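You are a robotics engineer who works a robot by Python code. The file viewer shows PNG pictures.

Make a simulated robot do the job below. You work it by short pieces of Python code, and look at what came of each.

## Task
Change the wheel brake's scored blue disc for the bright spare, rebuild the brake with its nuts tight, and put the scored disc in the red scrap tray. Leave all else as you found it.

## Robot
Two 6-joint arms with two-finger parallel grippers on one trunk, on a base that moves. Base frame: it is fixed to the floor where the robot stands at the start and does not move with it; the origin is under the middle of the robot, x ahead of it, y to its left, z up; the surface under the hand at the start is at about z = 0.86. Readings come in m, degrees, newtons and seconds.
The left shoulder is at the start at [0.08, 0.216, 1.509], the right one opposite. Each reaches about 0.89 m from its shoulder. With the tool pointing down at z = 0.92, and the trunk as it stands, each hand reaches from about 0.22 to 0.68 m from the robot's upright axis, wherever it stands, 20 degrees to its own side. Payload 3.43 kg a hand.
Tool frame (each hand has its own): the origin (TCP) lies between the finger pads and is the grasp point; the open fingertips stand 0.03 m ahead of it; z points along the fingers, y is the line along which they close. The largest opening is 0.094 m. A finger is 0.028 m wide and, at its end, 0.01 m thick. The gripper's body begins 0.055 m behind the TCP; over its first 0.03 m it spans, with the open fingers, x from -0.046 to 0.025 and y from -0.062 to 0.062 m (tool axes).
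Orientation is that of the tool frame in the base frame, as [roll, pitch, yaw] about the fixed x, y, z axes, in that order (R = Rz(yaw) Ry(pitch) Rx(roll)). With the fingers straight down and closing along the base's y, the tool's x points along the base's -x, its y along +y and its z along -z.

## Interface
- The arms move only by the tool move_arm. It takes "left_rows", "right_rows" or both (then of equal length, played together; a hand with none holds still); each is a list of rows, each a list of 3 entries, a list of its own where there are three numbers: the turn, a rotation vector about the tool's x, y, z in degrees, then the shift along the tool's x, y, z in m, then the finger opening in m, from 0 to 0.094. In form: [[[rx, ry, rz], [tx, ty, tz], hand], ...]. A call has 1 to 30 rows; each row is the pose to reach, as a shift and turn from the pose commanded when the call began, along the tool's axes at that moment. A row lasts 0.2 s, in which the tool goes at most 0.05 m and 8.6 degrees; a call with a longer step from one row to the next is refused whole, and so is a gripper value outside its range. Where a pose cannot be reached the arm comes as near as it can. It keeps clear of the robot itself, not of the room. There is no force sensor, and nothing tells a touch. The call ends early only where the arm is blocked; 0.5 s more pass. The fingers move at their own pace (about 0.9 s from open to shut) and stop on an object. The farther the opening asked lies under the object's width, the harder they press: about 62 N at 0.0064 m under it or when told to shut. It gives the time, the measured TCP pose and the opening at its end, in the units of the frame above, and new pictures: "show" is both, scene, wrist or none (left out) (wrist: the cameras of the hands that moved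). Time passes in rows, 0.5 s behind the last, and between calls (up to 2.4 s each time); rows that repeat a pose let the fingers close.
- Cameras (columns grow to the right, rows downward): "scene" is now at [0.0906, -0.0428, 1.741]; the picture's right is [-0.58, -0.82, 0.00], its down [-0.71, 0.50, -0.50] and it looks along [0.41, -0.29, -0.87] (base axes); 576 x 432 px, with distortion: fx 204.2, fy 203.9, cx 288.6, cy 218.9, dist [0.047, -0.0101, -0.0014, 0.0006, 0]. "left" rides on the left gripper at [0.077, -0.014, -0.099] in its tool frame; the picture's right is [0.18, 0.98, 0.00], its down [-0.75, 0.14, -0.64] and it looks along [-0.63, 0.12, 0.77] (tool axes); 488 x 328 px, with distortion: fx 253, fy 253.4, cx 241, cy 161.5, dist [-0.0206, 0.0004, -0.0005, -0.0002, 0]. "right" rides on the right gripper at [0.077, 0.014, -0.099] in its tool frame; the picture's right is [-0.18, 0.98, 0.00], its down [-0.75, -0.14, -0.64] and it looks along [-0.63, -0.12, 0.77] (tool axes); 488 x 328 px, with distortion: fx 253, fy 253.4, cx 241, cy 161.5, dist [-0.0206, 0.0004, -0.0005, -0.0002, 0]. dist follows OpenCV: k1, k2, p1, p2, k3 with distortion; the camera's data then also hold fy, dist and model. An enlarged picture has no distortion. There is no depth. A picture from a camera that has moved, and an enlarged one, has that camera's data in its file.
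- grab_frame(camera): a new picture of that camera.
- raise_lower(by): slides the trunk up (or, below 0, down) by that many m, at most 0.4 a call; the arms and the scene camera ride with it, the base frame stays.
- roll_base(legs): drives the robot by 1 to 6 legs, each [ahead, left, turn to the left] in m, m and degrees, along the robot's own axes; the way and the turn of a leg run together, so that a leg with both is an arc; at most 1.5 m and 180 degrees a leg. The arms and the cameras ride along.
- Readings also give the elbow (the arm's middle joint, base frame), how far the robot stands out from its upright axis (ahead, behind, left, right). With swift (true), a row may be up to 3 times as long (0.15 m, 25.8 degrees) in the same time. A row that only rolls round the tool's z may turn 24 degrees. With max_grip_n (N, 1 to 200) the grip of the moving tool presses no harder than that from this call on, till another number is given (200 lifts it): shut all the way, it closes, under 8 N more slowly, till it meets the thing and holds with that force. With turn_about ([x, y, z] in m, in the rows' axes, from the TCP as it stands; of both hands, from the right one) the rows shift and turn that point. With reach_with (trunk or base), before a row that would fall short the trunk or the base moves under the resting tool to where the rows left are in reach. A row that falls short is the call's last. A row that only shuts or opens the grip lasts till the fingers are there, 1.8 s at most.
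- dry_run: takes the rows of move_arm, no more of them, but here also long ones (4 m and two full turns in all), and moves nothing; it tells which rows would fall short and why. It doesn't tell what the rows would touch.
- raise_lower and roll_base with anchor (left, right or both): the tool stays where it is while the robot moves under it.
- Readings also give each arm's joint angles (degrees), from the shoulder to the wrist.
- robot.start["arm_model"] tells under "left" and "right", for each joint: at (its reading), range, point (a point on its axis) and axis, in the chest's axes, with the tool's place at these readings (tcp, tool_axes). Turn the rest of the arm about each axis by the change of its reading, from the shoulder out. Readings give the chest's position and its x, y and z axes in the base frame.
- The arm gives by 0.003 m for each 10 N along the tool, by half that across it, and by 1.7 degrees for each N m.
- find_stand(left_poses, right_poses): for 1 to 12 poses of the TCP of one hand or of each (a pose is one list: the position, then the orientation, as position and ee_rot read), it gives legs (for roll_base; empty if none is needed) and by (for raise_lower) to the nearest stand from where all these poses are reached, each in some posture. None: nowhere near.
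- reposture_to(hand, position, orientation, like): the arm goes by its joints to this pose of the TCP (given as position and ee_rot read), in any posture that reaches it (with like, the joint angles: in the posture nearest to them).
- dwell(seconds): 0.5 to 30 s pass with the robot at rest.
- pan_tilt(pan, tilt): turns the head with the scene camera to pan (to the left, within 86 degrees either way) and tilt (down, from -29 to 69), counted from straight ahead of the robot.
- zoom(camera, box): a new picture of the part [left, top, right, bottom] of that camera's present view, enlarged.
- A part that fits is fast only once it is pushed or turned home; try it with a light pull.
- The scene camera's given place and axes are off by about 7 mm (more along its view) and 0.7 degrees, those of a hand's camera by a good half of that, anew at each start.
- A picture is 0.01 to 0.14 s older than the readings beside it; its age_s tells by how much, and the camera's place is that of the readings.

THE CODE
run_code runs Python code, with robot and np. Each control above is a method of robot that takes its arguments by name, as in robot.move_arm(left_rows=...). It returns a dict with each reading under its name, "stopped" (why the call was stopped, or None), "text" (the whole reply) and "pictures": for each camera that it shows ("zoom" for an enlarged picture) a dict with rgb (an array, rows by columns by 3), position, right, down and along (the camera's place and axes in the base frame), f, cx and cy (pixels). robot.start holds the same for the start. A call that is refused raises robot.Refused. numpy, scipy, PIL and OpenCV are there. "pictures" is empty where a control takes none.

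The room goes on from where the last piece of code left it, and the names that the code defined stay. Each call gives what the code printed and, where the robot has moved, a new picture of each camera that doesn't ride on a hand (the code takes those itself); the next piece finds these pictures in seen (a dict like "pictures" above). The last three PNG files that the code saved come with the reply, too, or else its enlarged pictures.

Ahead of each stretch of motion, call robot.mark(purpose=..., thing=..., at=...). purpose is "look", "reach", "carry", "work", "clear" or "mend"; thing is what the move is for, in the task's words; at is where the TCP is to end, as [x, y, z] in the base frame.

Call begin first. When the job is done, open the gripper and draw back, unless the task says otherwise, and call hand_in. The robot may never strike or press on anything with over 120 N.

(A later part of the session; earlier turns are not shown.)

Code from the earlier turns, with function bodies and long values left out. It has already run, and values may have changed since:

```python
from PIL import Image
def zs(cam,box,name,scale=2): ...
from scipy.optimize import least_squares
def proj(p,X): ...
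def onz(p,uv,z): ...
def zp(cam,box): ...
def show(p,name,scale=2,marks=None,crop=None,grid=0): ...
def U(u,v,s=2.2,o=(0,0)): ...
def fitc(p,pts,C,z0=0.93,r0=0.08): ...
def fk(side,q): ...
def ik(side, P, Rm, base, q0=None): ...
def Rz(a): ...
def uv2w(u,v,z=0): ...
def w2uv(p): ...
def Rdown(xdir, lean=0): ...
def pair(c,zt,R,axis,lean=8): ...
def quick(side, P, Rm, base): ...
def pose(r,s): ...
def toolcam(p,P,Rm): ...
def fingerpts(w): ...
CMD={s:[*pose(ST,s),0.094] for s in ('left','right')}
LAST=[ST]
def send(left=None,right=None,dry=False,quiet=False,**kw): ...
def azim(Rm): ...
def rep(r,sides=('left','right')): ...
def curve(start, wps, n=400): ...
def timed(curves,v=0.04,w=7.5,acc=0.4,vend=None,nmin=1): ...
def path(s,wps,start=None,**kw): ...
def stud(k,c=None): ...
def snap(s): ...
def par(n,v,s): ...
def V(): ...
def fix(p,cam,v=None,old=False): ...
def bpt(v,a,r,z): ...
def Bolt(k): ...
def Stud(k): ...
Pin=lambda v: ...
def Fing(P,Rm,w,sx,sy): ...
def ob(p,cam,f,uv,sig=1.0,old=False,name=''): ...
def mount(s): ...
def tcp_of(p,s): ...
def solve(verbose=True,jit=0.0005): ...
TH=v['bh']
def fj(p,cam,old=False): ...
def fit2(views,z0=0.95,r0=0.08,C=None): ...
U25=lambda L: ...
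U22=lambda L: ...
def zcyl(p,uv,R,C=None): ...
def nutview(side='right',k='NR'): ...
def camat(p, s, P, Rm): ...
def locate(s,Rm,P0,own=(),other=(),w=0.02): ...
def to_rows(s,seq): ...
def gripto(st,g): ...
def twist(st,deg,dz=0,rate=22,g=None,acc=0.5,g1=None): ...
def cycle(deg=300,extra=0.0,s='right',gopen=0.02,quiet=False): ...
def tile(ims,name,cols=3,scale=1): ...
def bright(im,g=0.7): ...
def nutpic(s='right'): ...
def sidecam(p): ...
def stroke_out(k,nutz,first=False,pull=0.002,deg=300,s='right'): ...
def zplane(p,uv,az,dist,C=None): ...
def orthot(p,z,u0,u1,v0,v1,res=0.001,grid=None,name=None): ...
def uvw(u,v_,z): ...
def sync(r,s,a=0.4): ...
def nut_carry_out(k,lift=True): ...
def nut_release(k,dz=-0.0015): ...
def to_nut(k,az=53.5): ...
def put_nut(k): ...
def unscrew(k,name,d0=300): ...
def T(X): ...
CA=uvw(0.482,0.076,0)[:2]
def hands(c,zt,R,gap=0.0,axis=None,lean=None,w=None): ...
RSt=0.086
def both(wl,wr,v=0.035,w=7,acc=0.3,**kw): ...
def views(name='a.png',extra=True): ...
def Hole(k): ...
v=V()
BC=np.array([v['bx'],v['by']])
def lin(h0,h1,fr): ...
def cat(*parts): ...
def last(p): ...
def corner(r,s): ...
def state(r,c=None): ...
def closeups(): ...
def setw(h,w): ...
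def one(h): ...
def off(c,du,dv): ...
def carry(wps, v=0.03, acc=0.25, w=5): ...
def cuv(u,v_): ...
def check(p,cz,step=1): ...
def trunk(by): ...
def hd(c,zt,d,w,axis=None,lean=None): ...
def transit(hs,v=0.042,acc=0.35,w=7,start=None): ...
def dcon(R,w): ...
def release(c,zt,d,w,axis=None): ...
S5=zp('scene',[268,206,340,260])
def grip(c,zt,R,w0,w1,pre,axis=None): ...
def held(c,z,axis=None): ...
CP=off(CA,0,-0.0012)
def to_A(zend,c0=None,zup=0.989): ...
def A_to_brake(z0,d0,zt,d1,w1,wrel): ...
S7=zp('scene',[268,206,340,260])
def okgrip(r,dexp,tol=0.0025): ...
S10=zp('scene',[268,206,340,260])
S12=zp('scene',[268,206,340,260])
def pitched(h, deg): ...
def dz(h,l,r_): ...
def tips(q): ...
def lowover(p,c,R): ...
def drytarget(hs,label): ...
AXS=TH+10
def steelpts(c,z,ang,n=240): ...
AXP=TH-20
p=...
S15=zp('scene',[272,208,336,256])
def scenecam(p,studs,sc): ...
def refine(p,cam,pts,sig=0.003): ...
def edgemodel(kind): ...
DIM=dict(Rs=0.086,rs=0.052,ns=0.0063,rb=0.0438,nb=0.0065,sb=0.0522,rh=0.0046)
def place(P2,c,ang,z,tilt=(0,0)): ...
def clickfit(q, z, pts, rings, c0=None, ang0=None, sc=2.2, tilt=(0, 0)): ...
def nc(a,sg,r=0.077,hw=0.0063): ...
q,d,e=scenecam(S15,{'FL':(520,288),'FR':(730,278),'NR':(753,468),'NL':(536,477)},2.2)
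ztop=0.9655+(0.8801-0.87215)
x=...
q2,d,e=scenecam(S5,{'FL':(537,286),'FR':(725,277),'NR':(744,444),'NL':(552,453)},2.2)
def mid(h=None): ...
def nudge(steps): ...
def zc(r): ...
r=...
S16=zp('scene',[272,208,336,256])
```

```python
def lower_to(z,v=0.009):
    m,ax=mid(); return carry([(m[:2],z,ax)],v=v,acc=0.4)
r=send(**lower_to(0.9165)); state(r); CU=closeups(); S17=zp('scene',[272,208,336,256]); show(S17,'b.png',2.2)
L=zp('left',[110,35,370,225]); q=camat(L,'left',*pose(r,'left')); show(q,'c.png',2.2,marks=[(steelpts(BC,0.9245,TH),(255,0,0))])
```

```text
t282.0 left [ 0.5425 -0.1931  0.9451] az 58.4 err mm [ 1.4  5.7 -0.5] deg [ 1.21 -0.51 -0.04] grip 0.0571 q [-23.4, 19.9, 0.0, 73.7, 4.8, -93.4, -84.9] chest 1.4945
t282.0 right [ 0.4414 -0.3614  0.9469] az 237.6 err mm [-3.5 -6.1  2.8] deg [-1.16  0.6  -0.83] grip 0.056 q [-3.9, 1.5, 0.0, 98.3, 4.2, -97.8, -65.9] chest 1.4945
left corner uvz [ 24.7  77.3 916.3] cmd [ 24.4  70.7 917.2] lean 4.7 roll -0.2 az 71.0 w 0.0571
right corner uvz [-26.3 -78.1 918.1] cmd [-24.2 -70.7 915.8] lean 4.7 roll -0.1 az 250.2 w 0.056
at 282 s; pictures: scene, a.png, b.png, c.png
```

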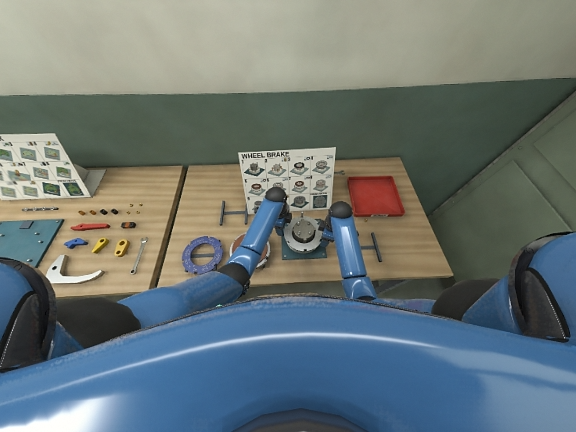

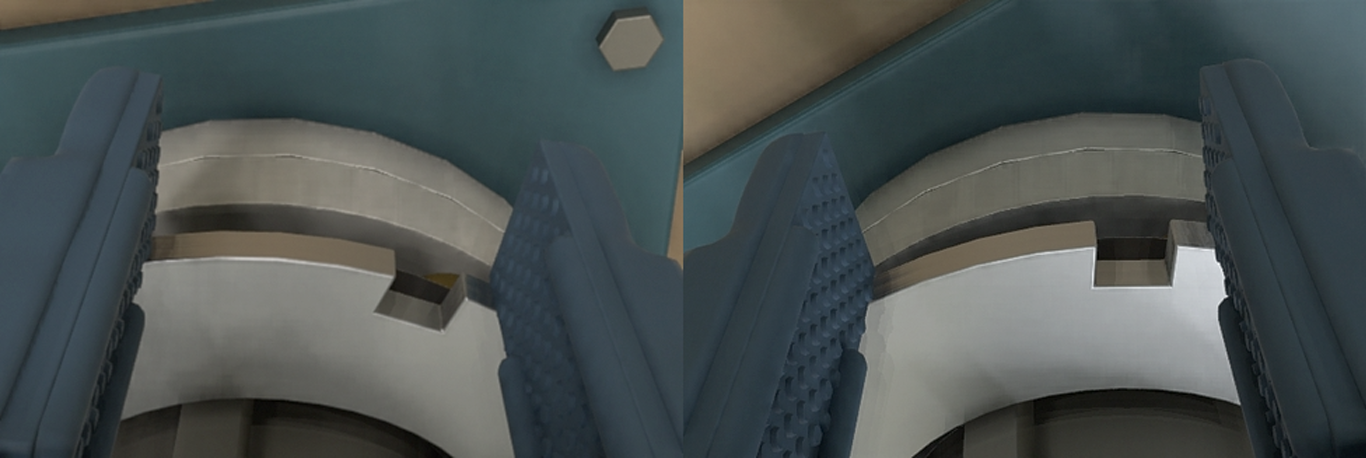

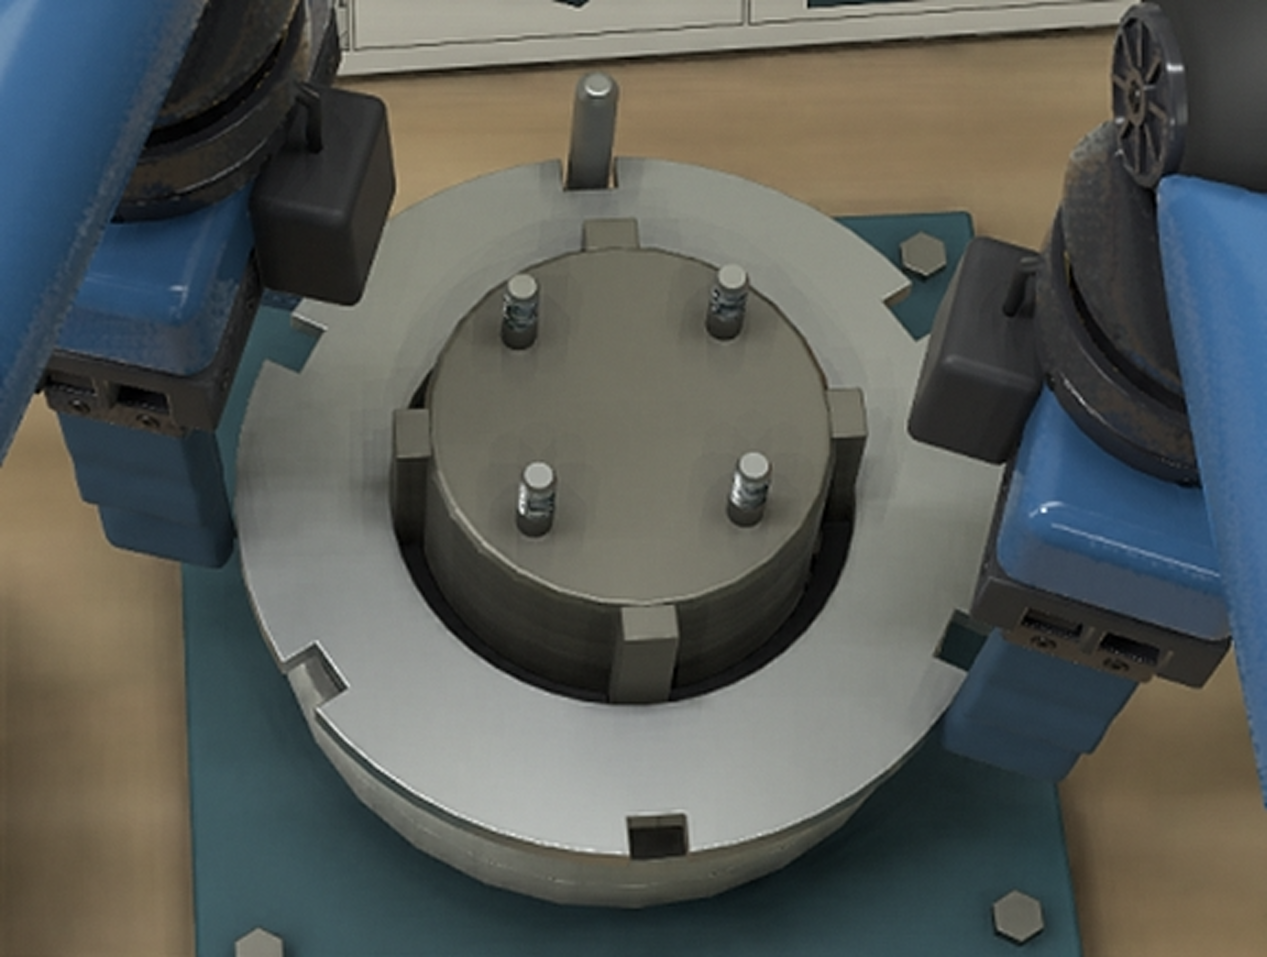

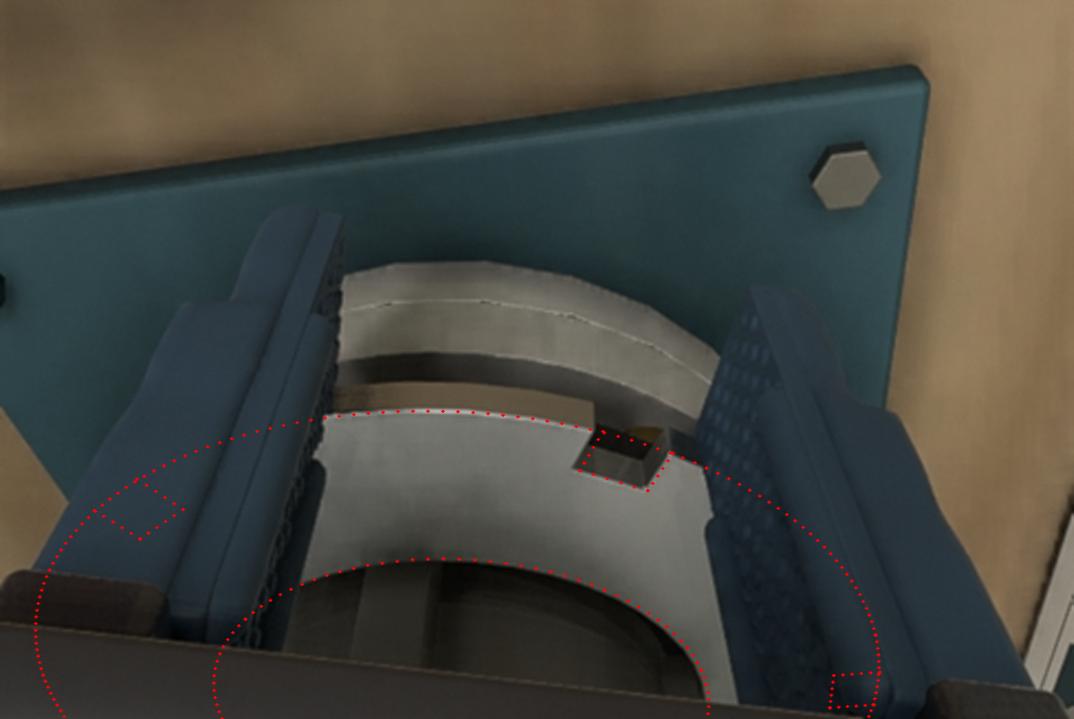

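```python
def brake_to_A(z0,d0,wrel,zt,d1,w1,ax0=None):
    ax0=TH if ax0 is None else ax0
    rel=lin(CMD,hd(BC,z0+0.001,d0,wrel,ax0),[0.2,0.6,1])
    return cat(rel,transit([hd(BC,min(z0+0.03,0.972),max(d0+0.003,0.09),wrel,ax0),hd(cuv(0.543,-0.145),0.994,0.094,w1,(ax0*0.7+TH*0.3)),hd(cuv(0.533,0.0),0.995,0.094,w1),hd(cuv(0.497,0.069),max(0.955,zt+0.045),0.093,w1),hd(CP,zt+0.015,max(d1,0.088),w1),hd(CP,zt,d1,w1)],start=last(rel)))
p=brake_to_A(0.9165,0.091,0.06,0.9105,0.079,0.08,TH-19); check(p,1.493,2); print('lowest tip over hub',lowover(p,BC,0.058),'pin',lowover(p,Pin(v)[:2],0.02))
robot.mark(purpose='reach',thing='lower brown disc',at=hd(CP,0.91,0.066,0.08)['right'][0].tolist())
r=send(**p); state(r,CA)
def brownpts(c,z,ang): return place(edgemodel('brown')[0],c,ang,z)
def handcheck(pts):
    ims=[]
    for s in ('left','right'):
        p=zp(s,[150,100,330,220]); q=camat(p,s,*pose(LAST[0],s)); show(q,'t.png',1.4,marks=[(pts,(255,255,0))]); ims.append(np.array(Image.open('t.png')))
    import os; os.remove('t.png'); tile(ims,'a.png',2)
handcheck(brownpts(CP,0.9153,TH)); zs('scene',[205,215,340,286],'b.png')
```

```text
1.493 {'left': 'wrist -112.1 elbow 73.7 q7 -99..-81 err 0.0000', 'right': 'wrist -111.1 elbow 85.3 q7 -71..-54 err 0.0000'}
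lowest tip over hub 0.9918605408270735 pin 9
t285.6 left [0.5073 0.0608 0.9374] az 77.4 err mm [-0.3 -1.  -1.5] deg [-0.22 -0.05 -0.01] grip 0.0798 q [9.5, -2.0, 0.0, 100.5, 6.3, -99.3, -98.1] chest 1.4937
t285.6 right [ 0.4664 -0.123   0.9393] az 257.3 err mm [0.6 2.7 0.4] deg [-0.37  0.18 -0.11] grip 0.0802 q [-36.9, 11.1, 0.0, 85.1, 4.6, -92.8, -53.1] chest 1.4937
left corner uvz [ -0.1  76.7 909.1] cmd [ -0.   77.8 910.5] lean 6.2 roll 0.1 az 90.0 w 0.0798
right corner uvz [ -0.  -77.6 910.8] cmd [ -0.  -80.2 910.5] lean 5.6 roll 0.1 az 269.9 w 0.0802
at 286 s; pictures: scene, a.png, b.png
```

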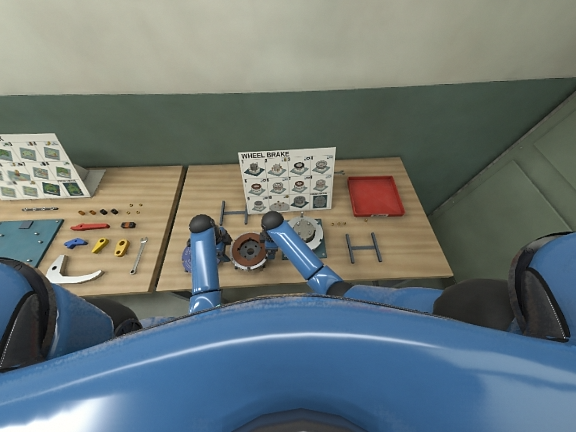

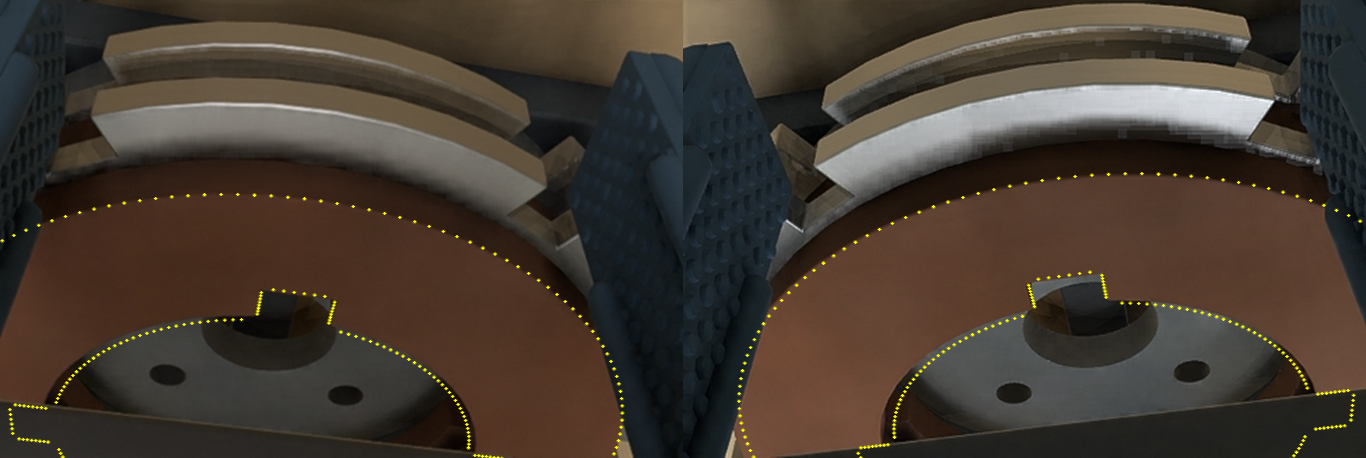

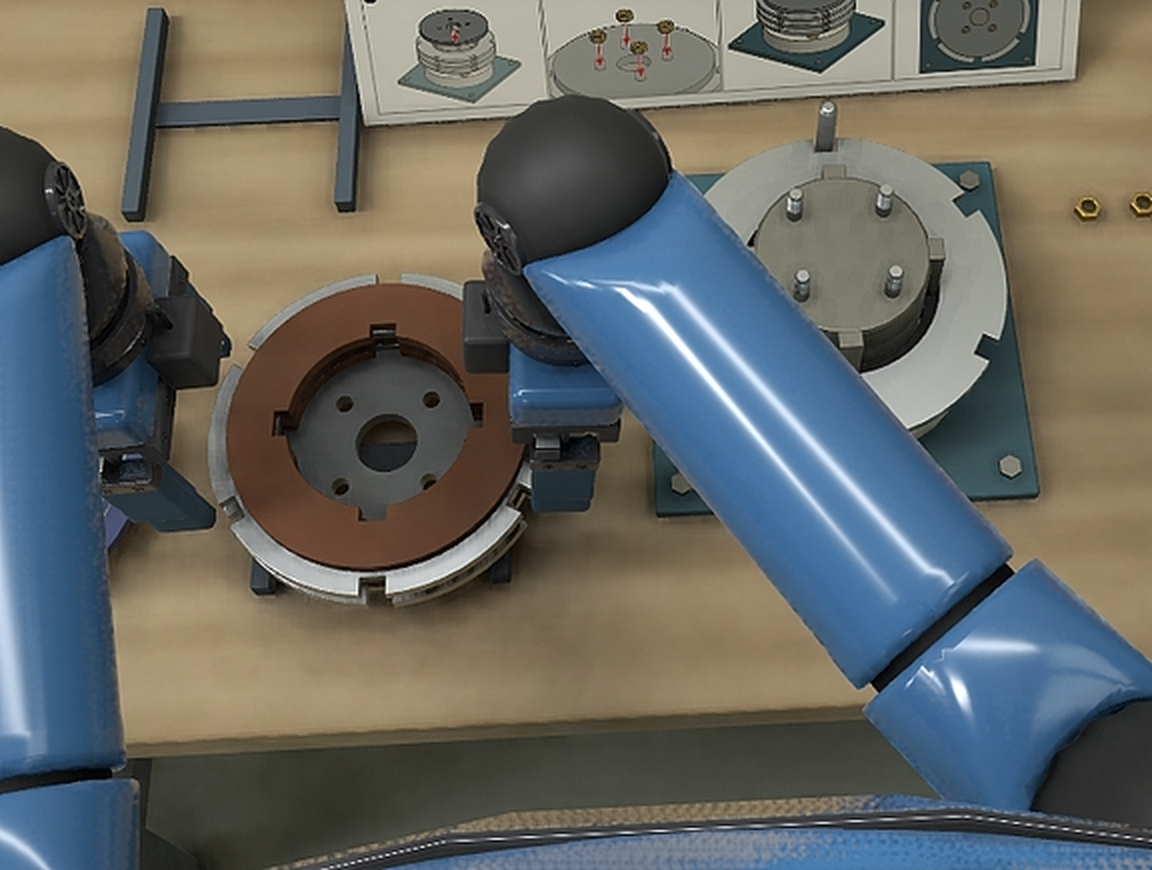

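```python
def to_brake(zh,z0,du=0,dv=0,da=0):
    c=off(BC,du,dv)
    return carry([(CP,z0+0.022,None),(cuv(0.495,0.069),max(0.95,z0+0.05),None),(cuv(0.532,0.015),0.996,None),(cuv(0.544,-0.125),0.9975,TH+da),(c,max(0.991,zh+0.003),TH+da),(c,zh,TH+da)],acc=0.22)
for s in CMD: sync(r,s,0.5)
r=send(**grip(CP,0.9099,0.075,0.08,0.068,0.0053)); state(r,CA); okgrip(r,0.066); CU=closeups(); ZG=zc(r)
robot.mark(purpose='carry',thing='lower brown disc',at=held(BC,0.9286)['right'][0].tolist())
p=to_brake(0.969,0.9099); check(p,1.493,2)
r=send(**p); state(r); okgrip(r,0.066); CU2=closeups(); tile([bright(x['rgb'],.8) for x in CU+CU2],'a.png',2,1.3)
S18=zp('scene',[272,208,336,256]); show(S18,'b.png',2.2,grid=50); print(ZG,zc(r))
```

```text
t287.5 left [0.5047 0.0476 0.938 ] az 77.6 err mm [ 1.   3.4 -0.3] deg [ 0.61 -0.03  0.17] grip 0.07 q [6.8, -2.3, 0.0, 101.0, 5.4, -99.3, -95.4] chest 1.4937
t287.5 right [ 0.4683 -0.1133  0.9366] az 257.4 err mm [-1.4 -5.1 -1.7] deg [-1.11  0.55  0.01] grip 0.0701 q [-38.2, 12.8, 0.0, 82.6, 4.0, -92.6, -51.8] chest 1.4937
left corner uvz [  0.2  63.6 909.5] cmd [  0.   59.8 909.9] lean 5.4 roll -0.1 az 90.2 w 0.07
right corner uvz [ -0.4 -68.1 907.9] cmd [ -0.  -62.2 909.9] lean 4.8 roll 0.3 az 270.0 w 0.0701
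half span 0.0659
1.493 {'left': 'wrist -112.3 elbow 90.0 q7 -95..-62 err 0.0000', 'right': 'wrist -111.4 elbow 83.7 q7 -84..-51 err 0.0000'}
t291.1 left [ 0.5115 -0.1954  0.9954] az 77.8 err mm [ 1.6  5.4 -2. ] deg [1.28 0.23 0.33] grip 0.0689 q [-26.2, 15.2, 0.0, 89.6, 4.7, -102.8, -61.9] chest 1.4939
t291.1 right [ 0.4752 -0.3576  0.9952] az 257.3 err mm [-0.7 -4.3 -2.2] deg [-1.27  0.28 -0.12] grip 0.0691 q [-4.8, 8.3, 0.0, 99.3, 5.0, -107.0, -83.9] chest 1.4939
left corner uvz [  0.2  67.3 966.7] cmd [  0.  61. 969.] lean 4.8 roll -0.5 az 90.4 w 0.0689
right corner uvz [  0.3 -66.1 966.4] cmd [ -0. -61. 969.] lean 4.7 roll 0.0 az 269.9 w 0.0691
half span 0.0667
0.9086639083788384 0.9665629299236432
at 291 s; pictures: scene, a.png, b.png
```

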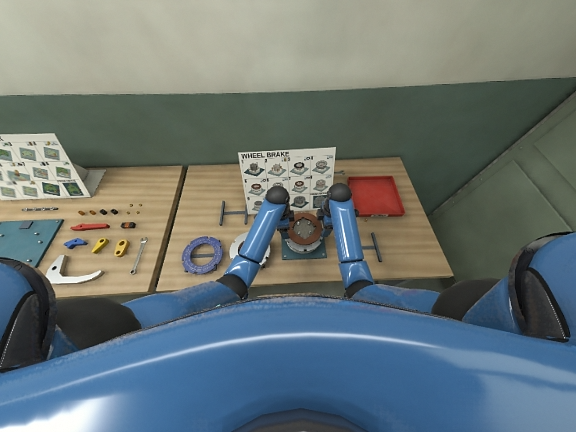

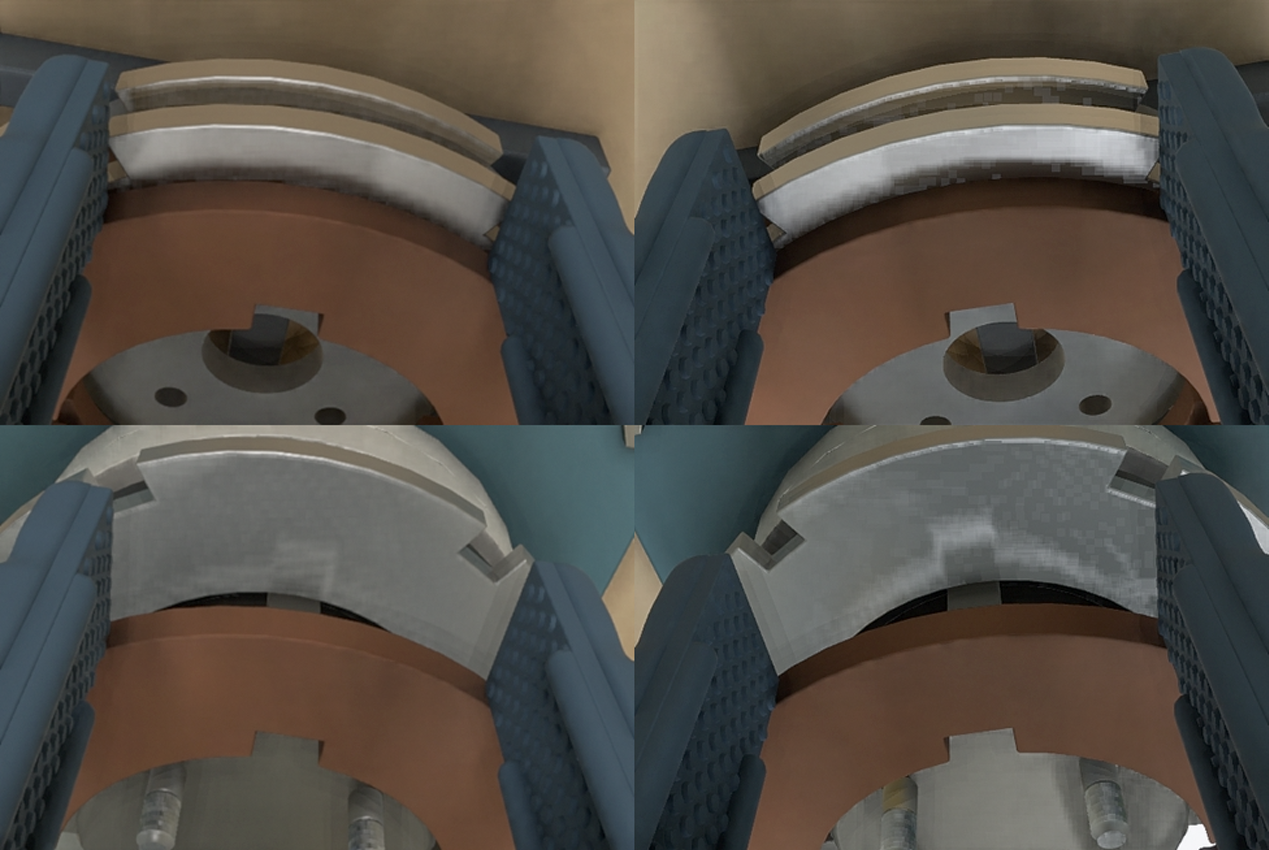

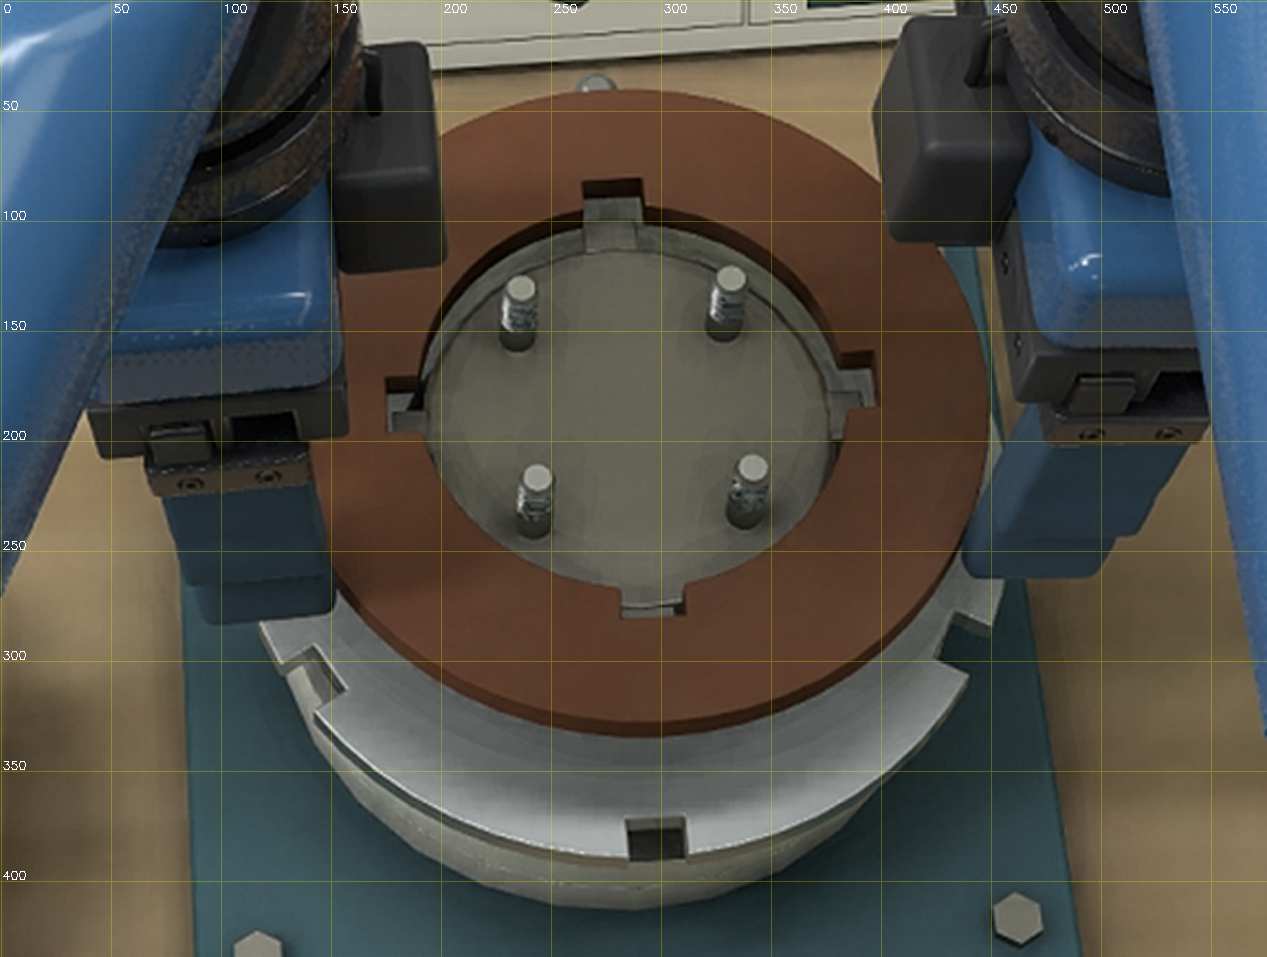

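```python
def bc(a,sg): return nc(a,sg,DIM['sb'],DIM['nb'])
q,d,e=scenecam(S18,{'FL':(521,288),'FR':(731,278),'NR':(753,467),'NL':(537,477)},2.2); print(d,e)
ztop=zc(r)+(0.9153-ZG)
x=clickfit(q,ztop,[(bc(0,1),(582,180)),(bc(0,-1),(642,177)),(bc(90,-1),(385,377)),(bc(90,1),(387,432)),(bc(180,-1),(622,619)),(bc(180,1),(686,615)),(bc(-90,1),(873,350)),(bc(-90,-1),(875,405))],[(0.075,(625,89)),(0.075,(650,722)),(0.075,(990,410)),(0.075,(331,540))])
show(q,'a.png',2.2,marks=[(place(edgemodel('brown')[0],off(BC,x[0],x[1]),TH+x[2],ztop),(255,255,0))])
q2,d,e=scenecam(S10,{'FL':(487,260),'FR':(657,252),'NR':(675,405),'NL':(499,413)},2)
clickfit(q2,0.9655+0.0061,[(bc(0,1),(539,180)),(bc(0,-1),(588,178)),(bc(90,-1),(379,337)),(bc(90,1),(381,381)),(bc(180,-1),(569,533)),(bc(180,1),(621,531)),(bc(-90,1),(774,321)),(bc(-90,-1),(778,364))],[],sc=2)
q2,d,e=scenecam(S7,{'FL':(535,286),'FR':(723,277),'NR':(743,444),'NL':(550,453)},2.2)
print(T(onz(q2,U22([(592,227),(637,225),(421,397),(422,439),(838,377),(843,420),(625,601),(675,599)]),0.9585)-[*BC,0])*1000)
print('hub R',np.linalg.norm(onz(q2,U22([(454,410),(812,420),(640,567),(680,258)]),0.959)[:,:2]-BC,axis=1))
```

```text
[-1.2  0.7  2.1] [-0.1 -0.2 -0.  -0.1 -0.   0.   0.1  0.2]
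du 0.44 dv 0.03 mm, turn 0.04 deg [-0.2  0.3 -0.6  0.3  0.6 -0.6  1.4 -0.9  1.1 -0.9  0.5 -0.5  0.   0.9  2.4  0.5  0.6  1.7  1.8 -4. ]
du -0.84 dv -0.28 mm, turn -0.54 deg [-0.  -0.1 -0.6 -0.1 -0.  -0.4  0.2 -0.3  0.3  0.3 -0.2  0.3 -0.2 -0.1  0.5  0.3]
[[ 50.4   5.4 958.5]
 [ 50.4  -5.9 958.5]
 [  5.3  50.9 958.5]
 [ -6.1  51.4 958.5]
 [  5.3 -50.9 958.5]
 [ -6.4 -50.8 958.5]
 [-51.1   6.2 958.5]
 [-51.2  -5.6 958.5]]
hub R [0.0432 0.0436 0.0428 0.0431]
at 291 s; pictures: a.png
```

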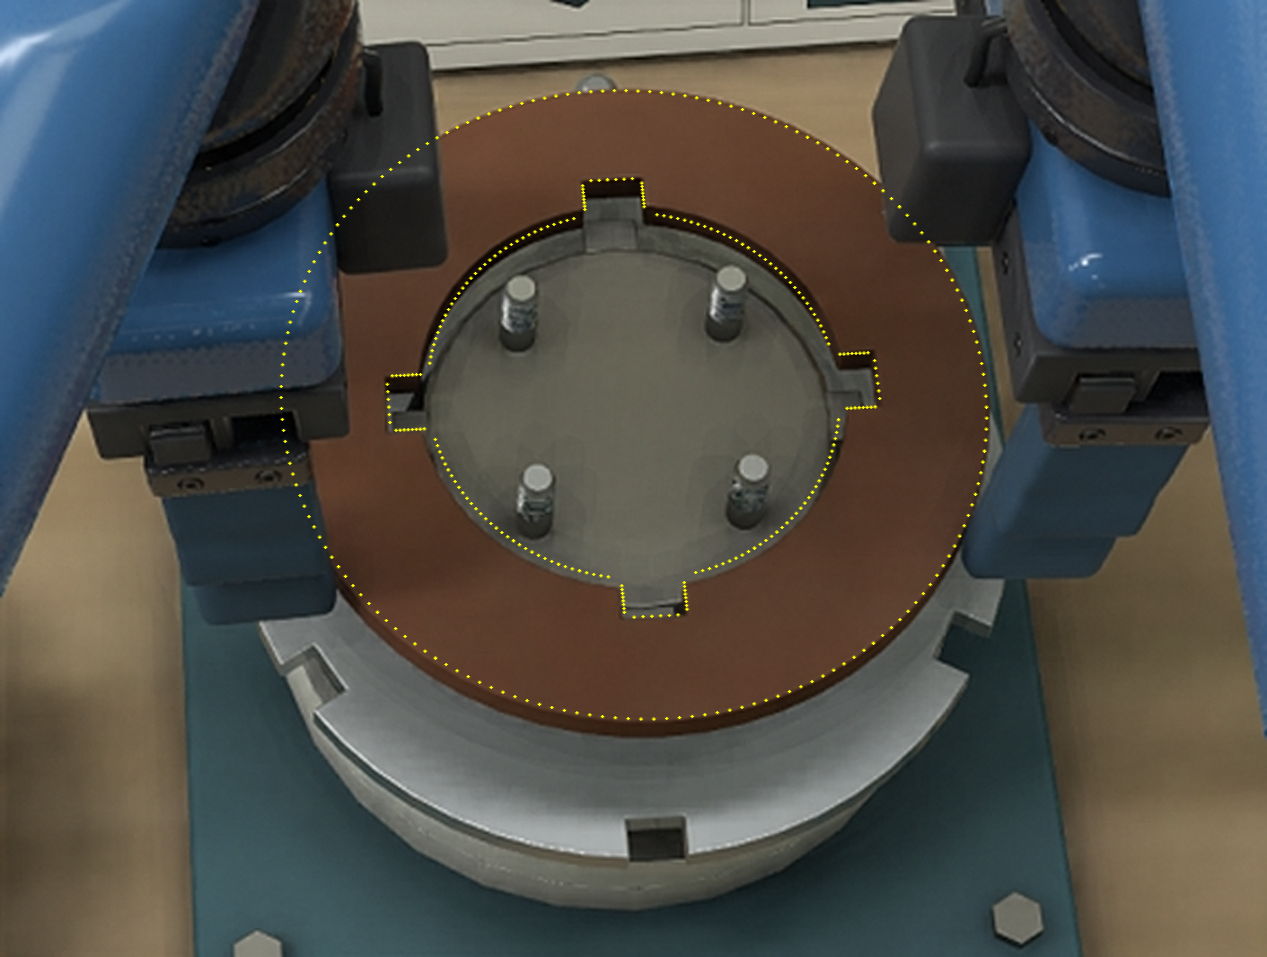

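```python
DIM['rb']=0.0452
def enter(du,dv,da,z1,step=0.003):
    m,ax=mid(); z0=m[2]; zs_=[z0-0.001]+list(np.linspace(z0-0.001,z1,int(np.ceil((z0-0.001-z1)/step))+1)[1:])
    return nudge([(du*(0.7 if i==0 else 1),dv*(0.7 if i==0 else 1),da*(0.7 if i==0 else 1),z) for i,z in enumerate(zs_)])
r=send(**enter(-0.0006,0,0,0.957)); state(r); CU=closeups(); S19=zp('scene',[272,208,336,256]); show(S19,'b.png',2.2)
```

```text
t292.3 left [ 0.5103 -0.1954  0.9834] az 77.9 err mm [ 1.   5.3 -2. ] deg [1.06 0.18 0.44] grip 0.0689 q [-26.2, 14.8, 0.0, 87.9, 4.7, -100.6, -62.1] chest 1.4939
t292.3 right [ 0.4747 -0.3572  0.9829] az 257.3 err mm [-0.6 -4.1 -2.5] deg [-1.21  0.07 -0.14] grip 0.0691 q [-4.7, 7.7, 0.0, 97.6, 5.0, -104.8, -84.1] chest 1.4939
left corner uvz [ -0.9  66.9 954.7] cmd [ -0.6  61.  957. ] lean 5.0 roll -0.4 az 90.5 w 0.0689
right corner uvz [ -0.2 -65.7 954.2] cmd [ -0.6 -61.  957. ] lean 4.8 roll -0.2 az 269.9 w 0.0691
at 292 s; pictures: scene, a.png, b.png
```

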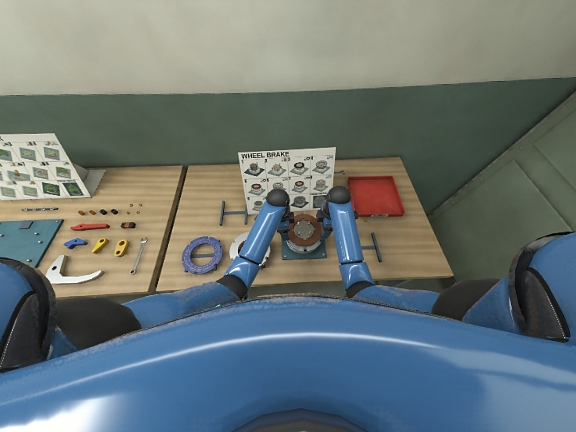

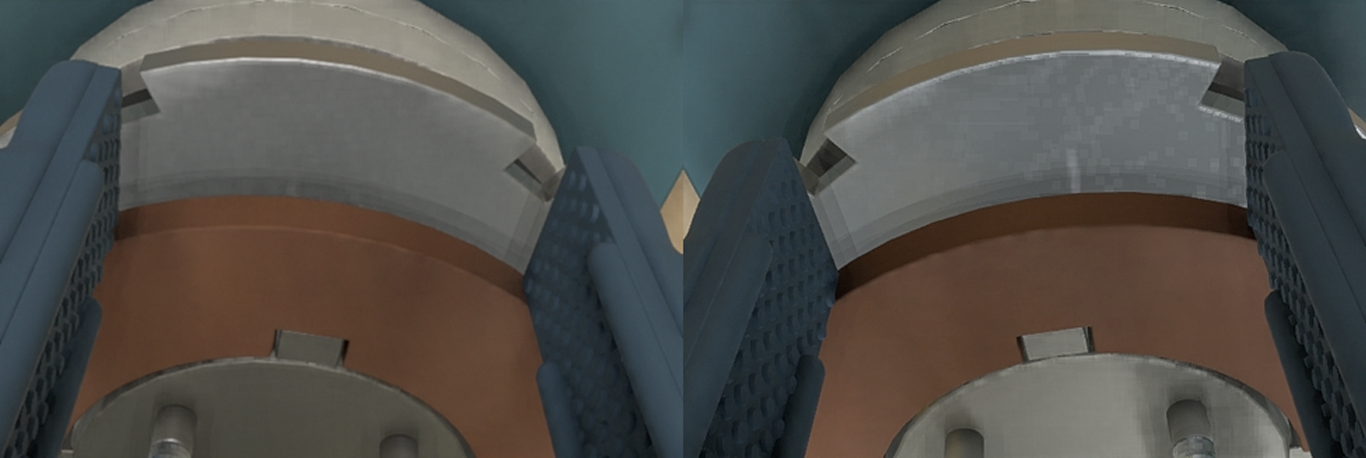

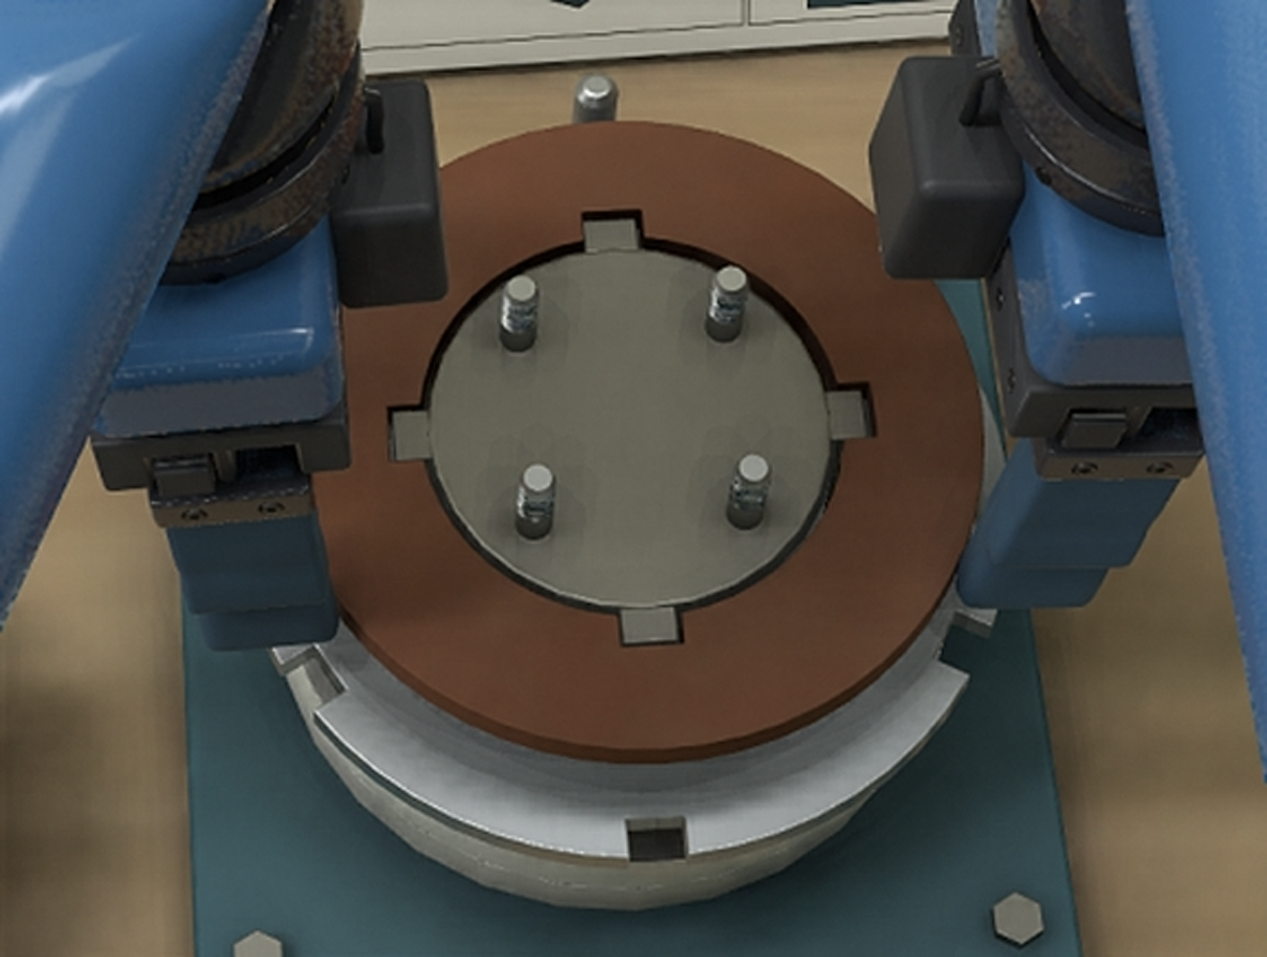

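```python
r=send(**lower_to(0.928)); state(r); assert abs(zc(r)-0.9273)<0.0018
handcheck(brownpts(BC,0.934,TH)); import shutil; shutil.copy('a.png','c.png')
robot.mark(purpose='reach',thing='middle steel disc',at=hd(CP,0.8986,0.08,0.066)['right'][0].tolist())
r=send(**brake_to_A(0.928,0.078,0.07,0.8986,0.089,0.066)); state(r,CA)
handcheck(steelpts(CP,0.9059,TH)); zs('scene',[205,215,340,286],'b.png')
```

```text
t293.8 left [ 0.5104 -0.1956  0.9558] az 77.9 err mm [ 1.1  5.1 -0.6] deg [0.82 0.02 0.46] grip 0.0688 q [-26.2, 14.6, 0.0, 83.5, 4.7, -95.9, -62.4] chest 1.4942
t293.8 right [ 0.4753 -0.3589  0.9558] az 257.4 err mm [ 0.  -5.8 -0.6] deg [-1.19  0.16 -0.03] grip 0.0691 q [-4.6, 7.5, 0.0, 92.9, 5.0, -99.9, -84.7] chest 1.4942
left corner uvz [ -0.6  66.6 927.2] cmd [ -0.6  61.  928. ] lean 5.2 roll -0.2 az 90.5 w 0.0688
right corner uvz [  0.7 -67.3 927.1] cmd [ -0.6 -61.  928. ] lean 4.8 roll -0.1 az 270.0 w 0.0691
t297.3 left [0.5081 0.0709 0.9255] az 77.4 err mm [-1.7 -0.6 -1.5] deg [-0.08  0.12 -0.03] grip 0.0658 q [11.0, -1.9, 0.0, 98.2, 6.0, -97.4, -100.0] chest 1.494
t297.3 right [ 0.4626 -0.1362  0.9249] az 257.3 err mm [-1.  -0.7 -2.1] deg [-0.02 -0.1  -0.13] grip 0.0659 q [-35.4, 9.8, 0.0, 84.3, 4.9, -90.5, -54.5] chest 1.494
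left corner uvz [ -1.6  86.8 897.2] cmd [ -0.   87.8 898.6] lean 6.1 roll -0.1 az 90.0 w 0.0658
right corner uvz [ -0.8 -91.1 896.5] cmd [ -0.  -90.2 898.6] lean 6.0 roll -0.1 az 269.9 w 0.0659
at 297 s; pictures: scene, c.png, a.png, b.png
```

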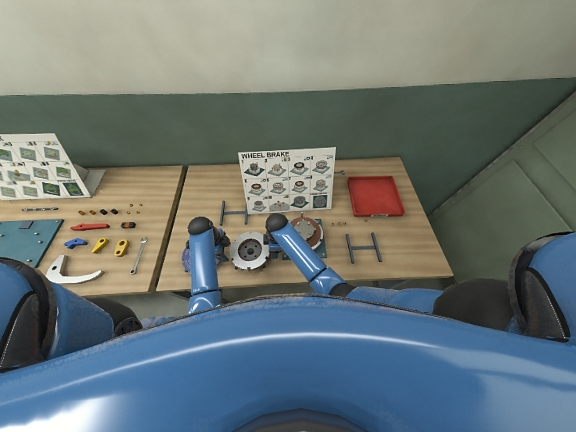

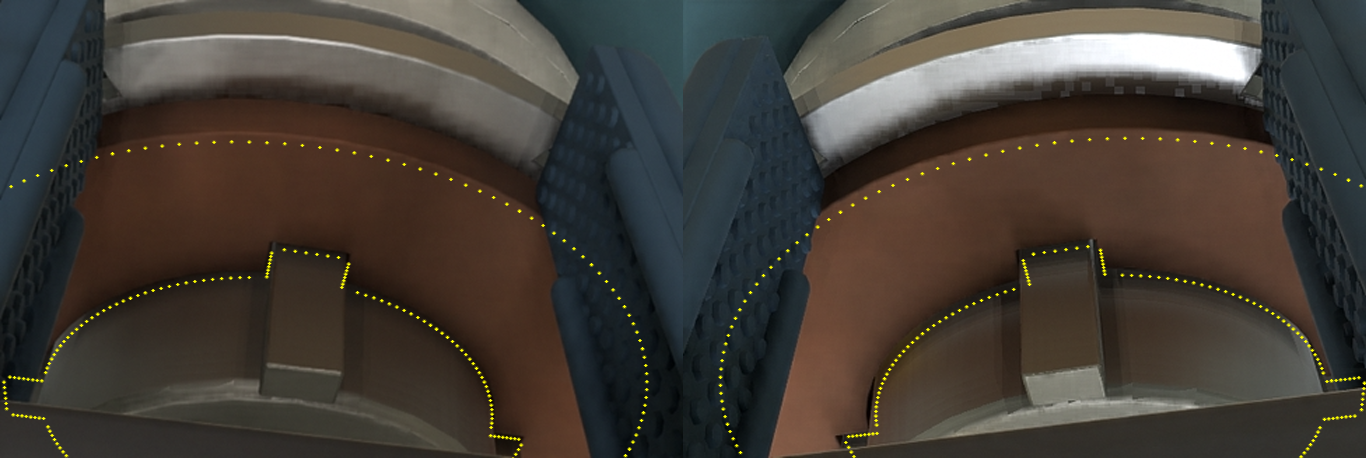

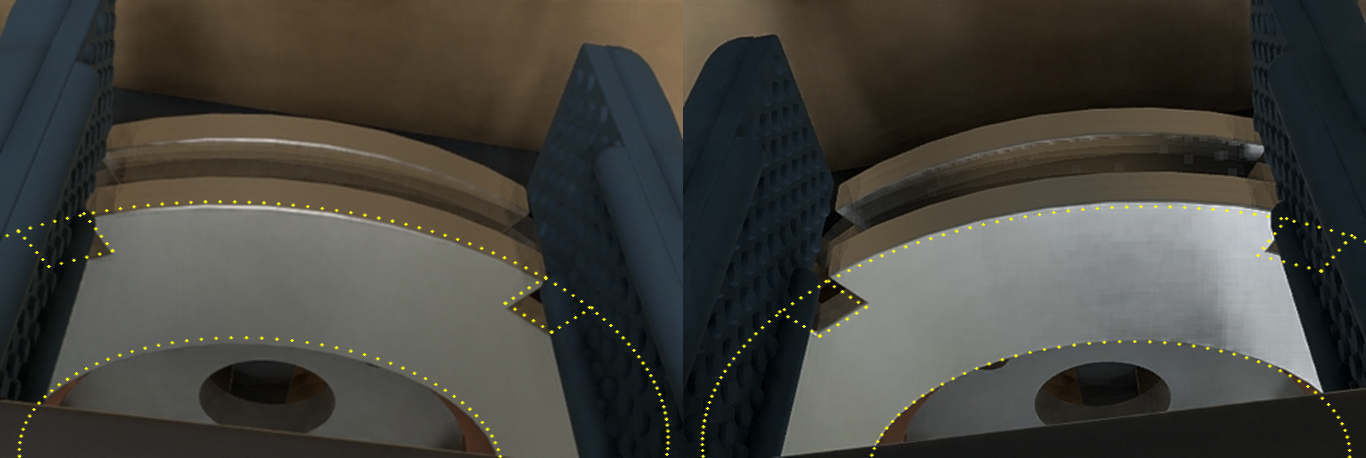

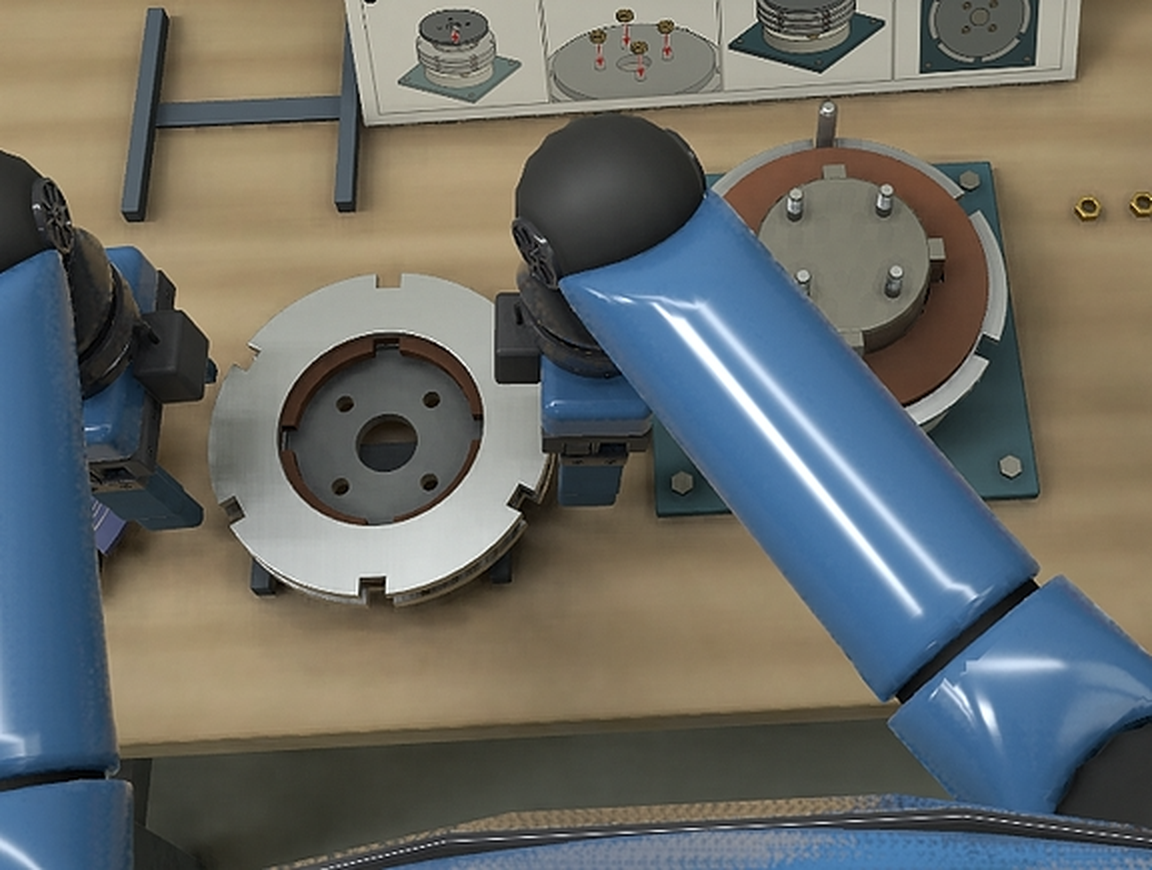

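```python
for s in CMD: sync(r,s,0.5)
r=send(**grip(off(CP,0,-0.0005),0.8986,RSt,0.066,0.056,0.0060)); state(r,CA); okgrip(r,0.0803); CU=closeups(); ZG=zc(r)
robot.mark(purpose='carry',thing='middle steel disc',at=held(BC,0.9328)['right'][0].tolist())
p=to_brake(0.9675,0.8986,du=-0.0003); check(p,1.493,2)
r=send(**p); state(r); okgrip(r,0.0803); CU2=closeups(); tile([bright(x['rgb'],.8) for x in CU+CU2],'a.png',2,1.3)
S20=zp('scene',[272,208,336,256]); show(S20,'b.png',2.2,grid=50); print(ZG,zc(r))
```

```text
t298.9 left [0.5081 0.0625 0.9264] az 77.5 err mm [ 1.4  5.2 -0.6] deg [ 0.76 -0.27  0.09] grip 0.0561 q [8.9, -2.0, 0.0, 98.6, 5.0, -97.3, -97.9] chest 1.494
t298.9 right [ 0.4656 -0.1272  0.9267] az 257.3 err mm [-1.  -4.9 -0.3] deg [-0.92  0.   -0.14] grip 0.057 q [-36.7, 11.1, 0.0, 82.8, 4.1, -90.8, -53.2] chest 1.494
left corner uvz [  0.4  79.  897.8] cmd [  0.   73.3 898.6] lean 5.2 roll 0.1 az 90.1 w 0.0561
right corner uvz [  0.3 -82.1 898.1] cmd [ -0.  -76.7 898.6] lean 5.1 roll -0.2 az 269.9 w 0.057
half span 0.0806
1.493 {'left': 'wrist -112.6 elbow 91.0 q7 -98..-63 err 0.0000', 'right': 'wrist -111.6 elbow 83.5 q7 -86..-53 err 0.0000'}
t302.6 left [ 0.5154 -0.1837  0.9924] az 77.4 err mm [ 2.8  3.5 -3.5] deg [ 1.04  0.07 -0.05] grip 0.0565 q [-24.5, 14.2, 0.0, 90.8, 4.8, -103.1, -64.0] chest 1.4936
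t302.6 right [ 0.4727 -0.3725  0.9936] az 257.1 err mm [ 0.2 -5.7 -2.3] deg [-1.    0.12 -0.33] grip 0.0562 q [-2.7, 8.1, 0.0, 99.2, 5.2, -107.0, -85.7] chest 1.4936
left corner uvz [  1.5  79.5 963.7] cmd [ -0.3  75.  967.5] lean 5.0 roll -0.3 az 90.0 w 0.0565
right corner uvz [  1.2 -81.  964.9] cmd [ -0.3 -75.  967.5] lean 5.0 roll -0.1 az 269.7 w 0.0562
half span 0.0802
0.8979279199546683 0.9643345670489349
at 303 s; pictures: scene, a.png, b.png
```

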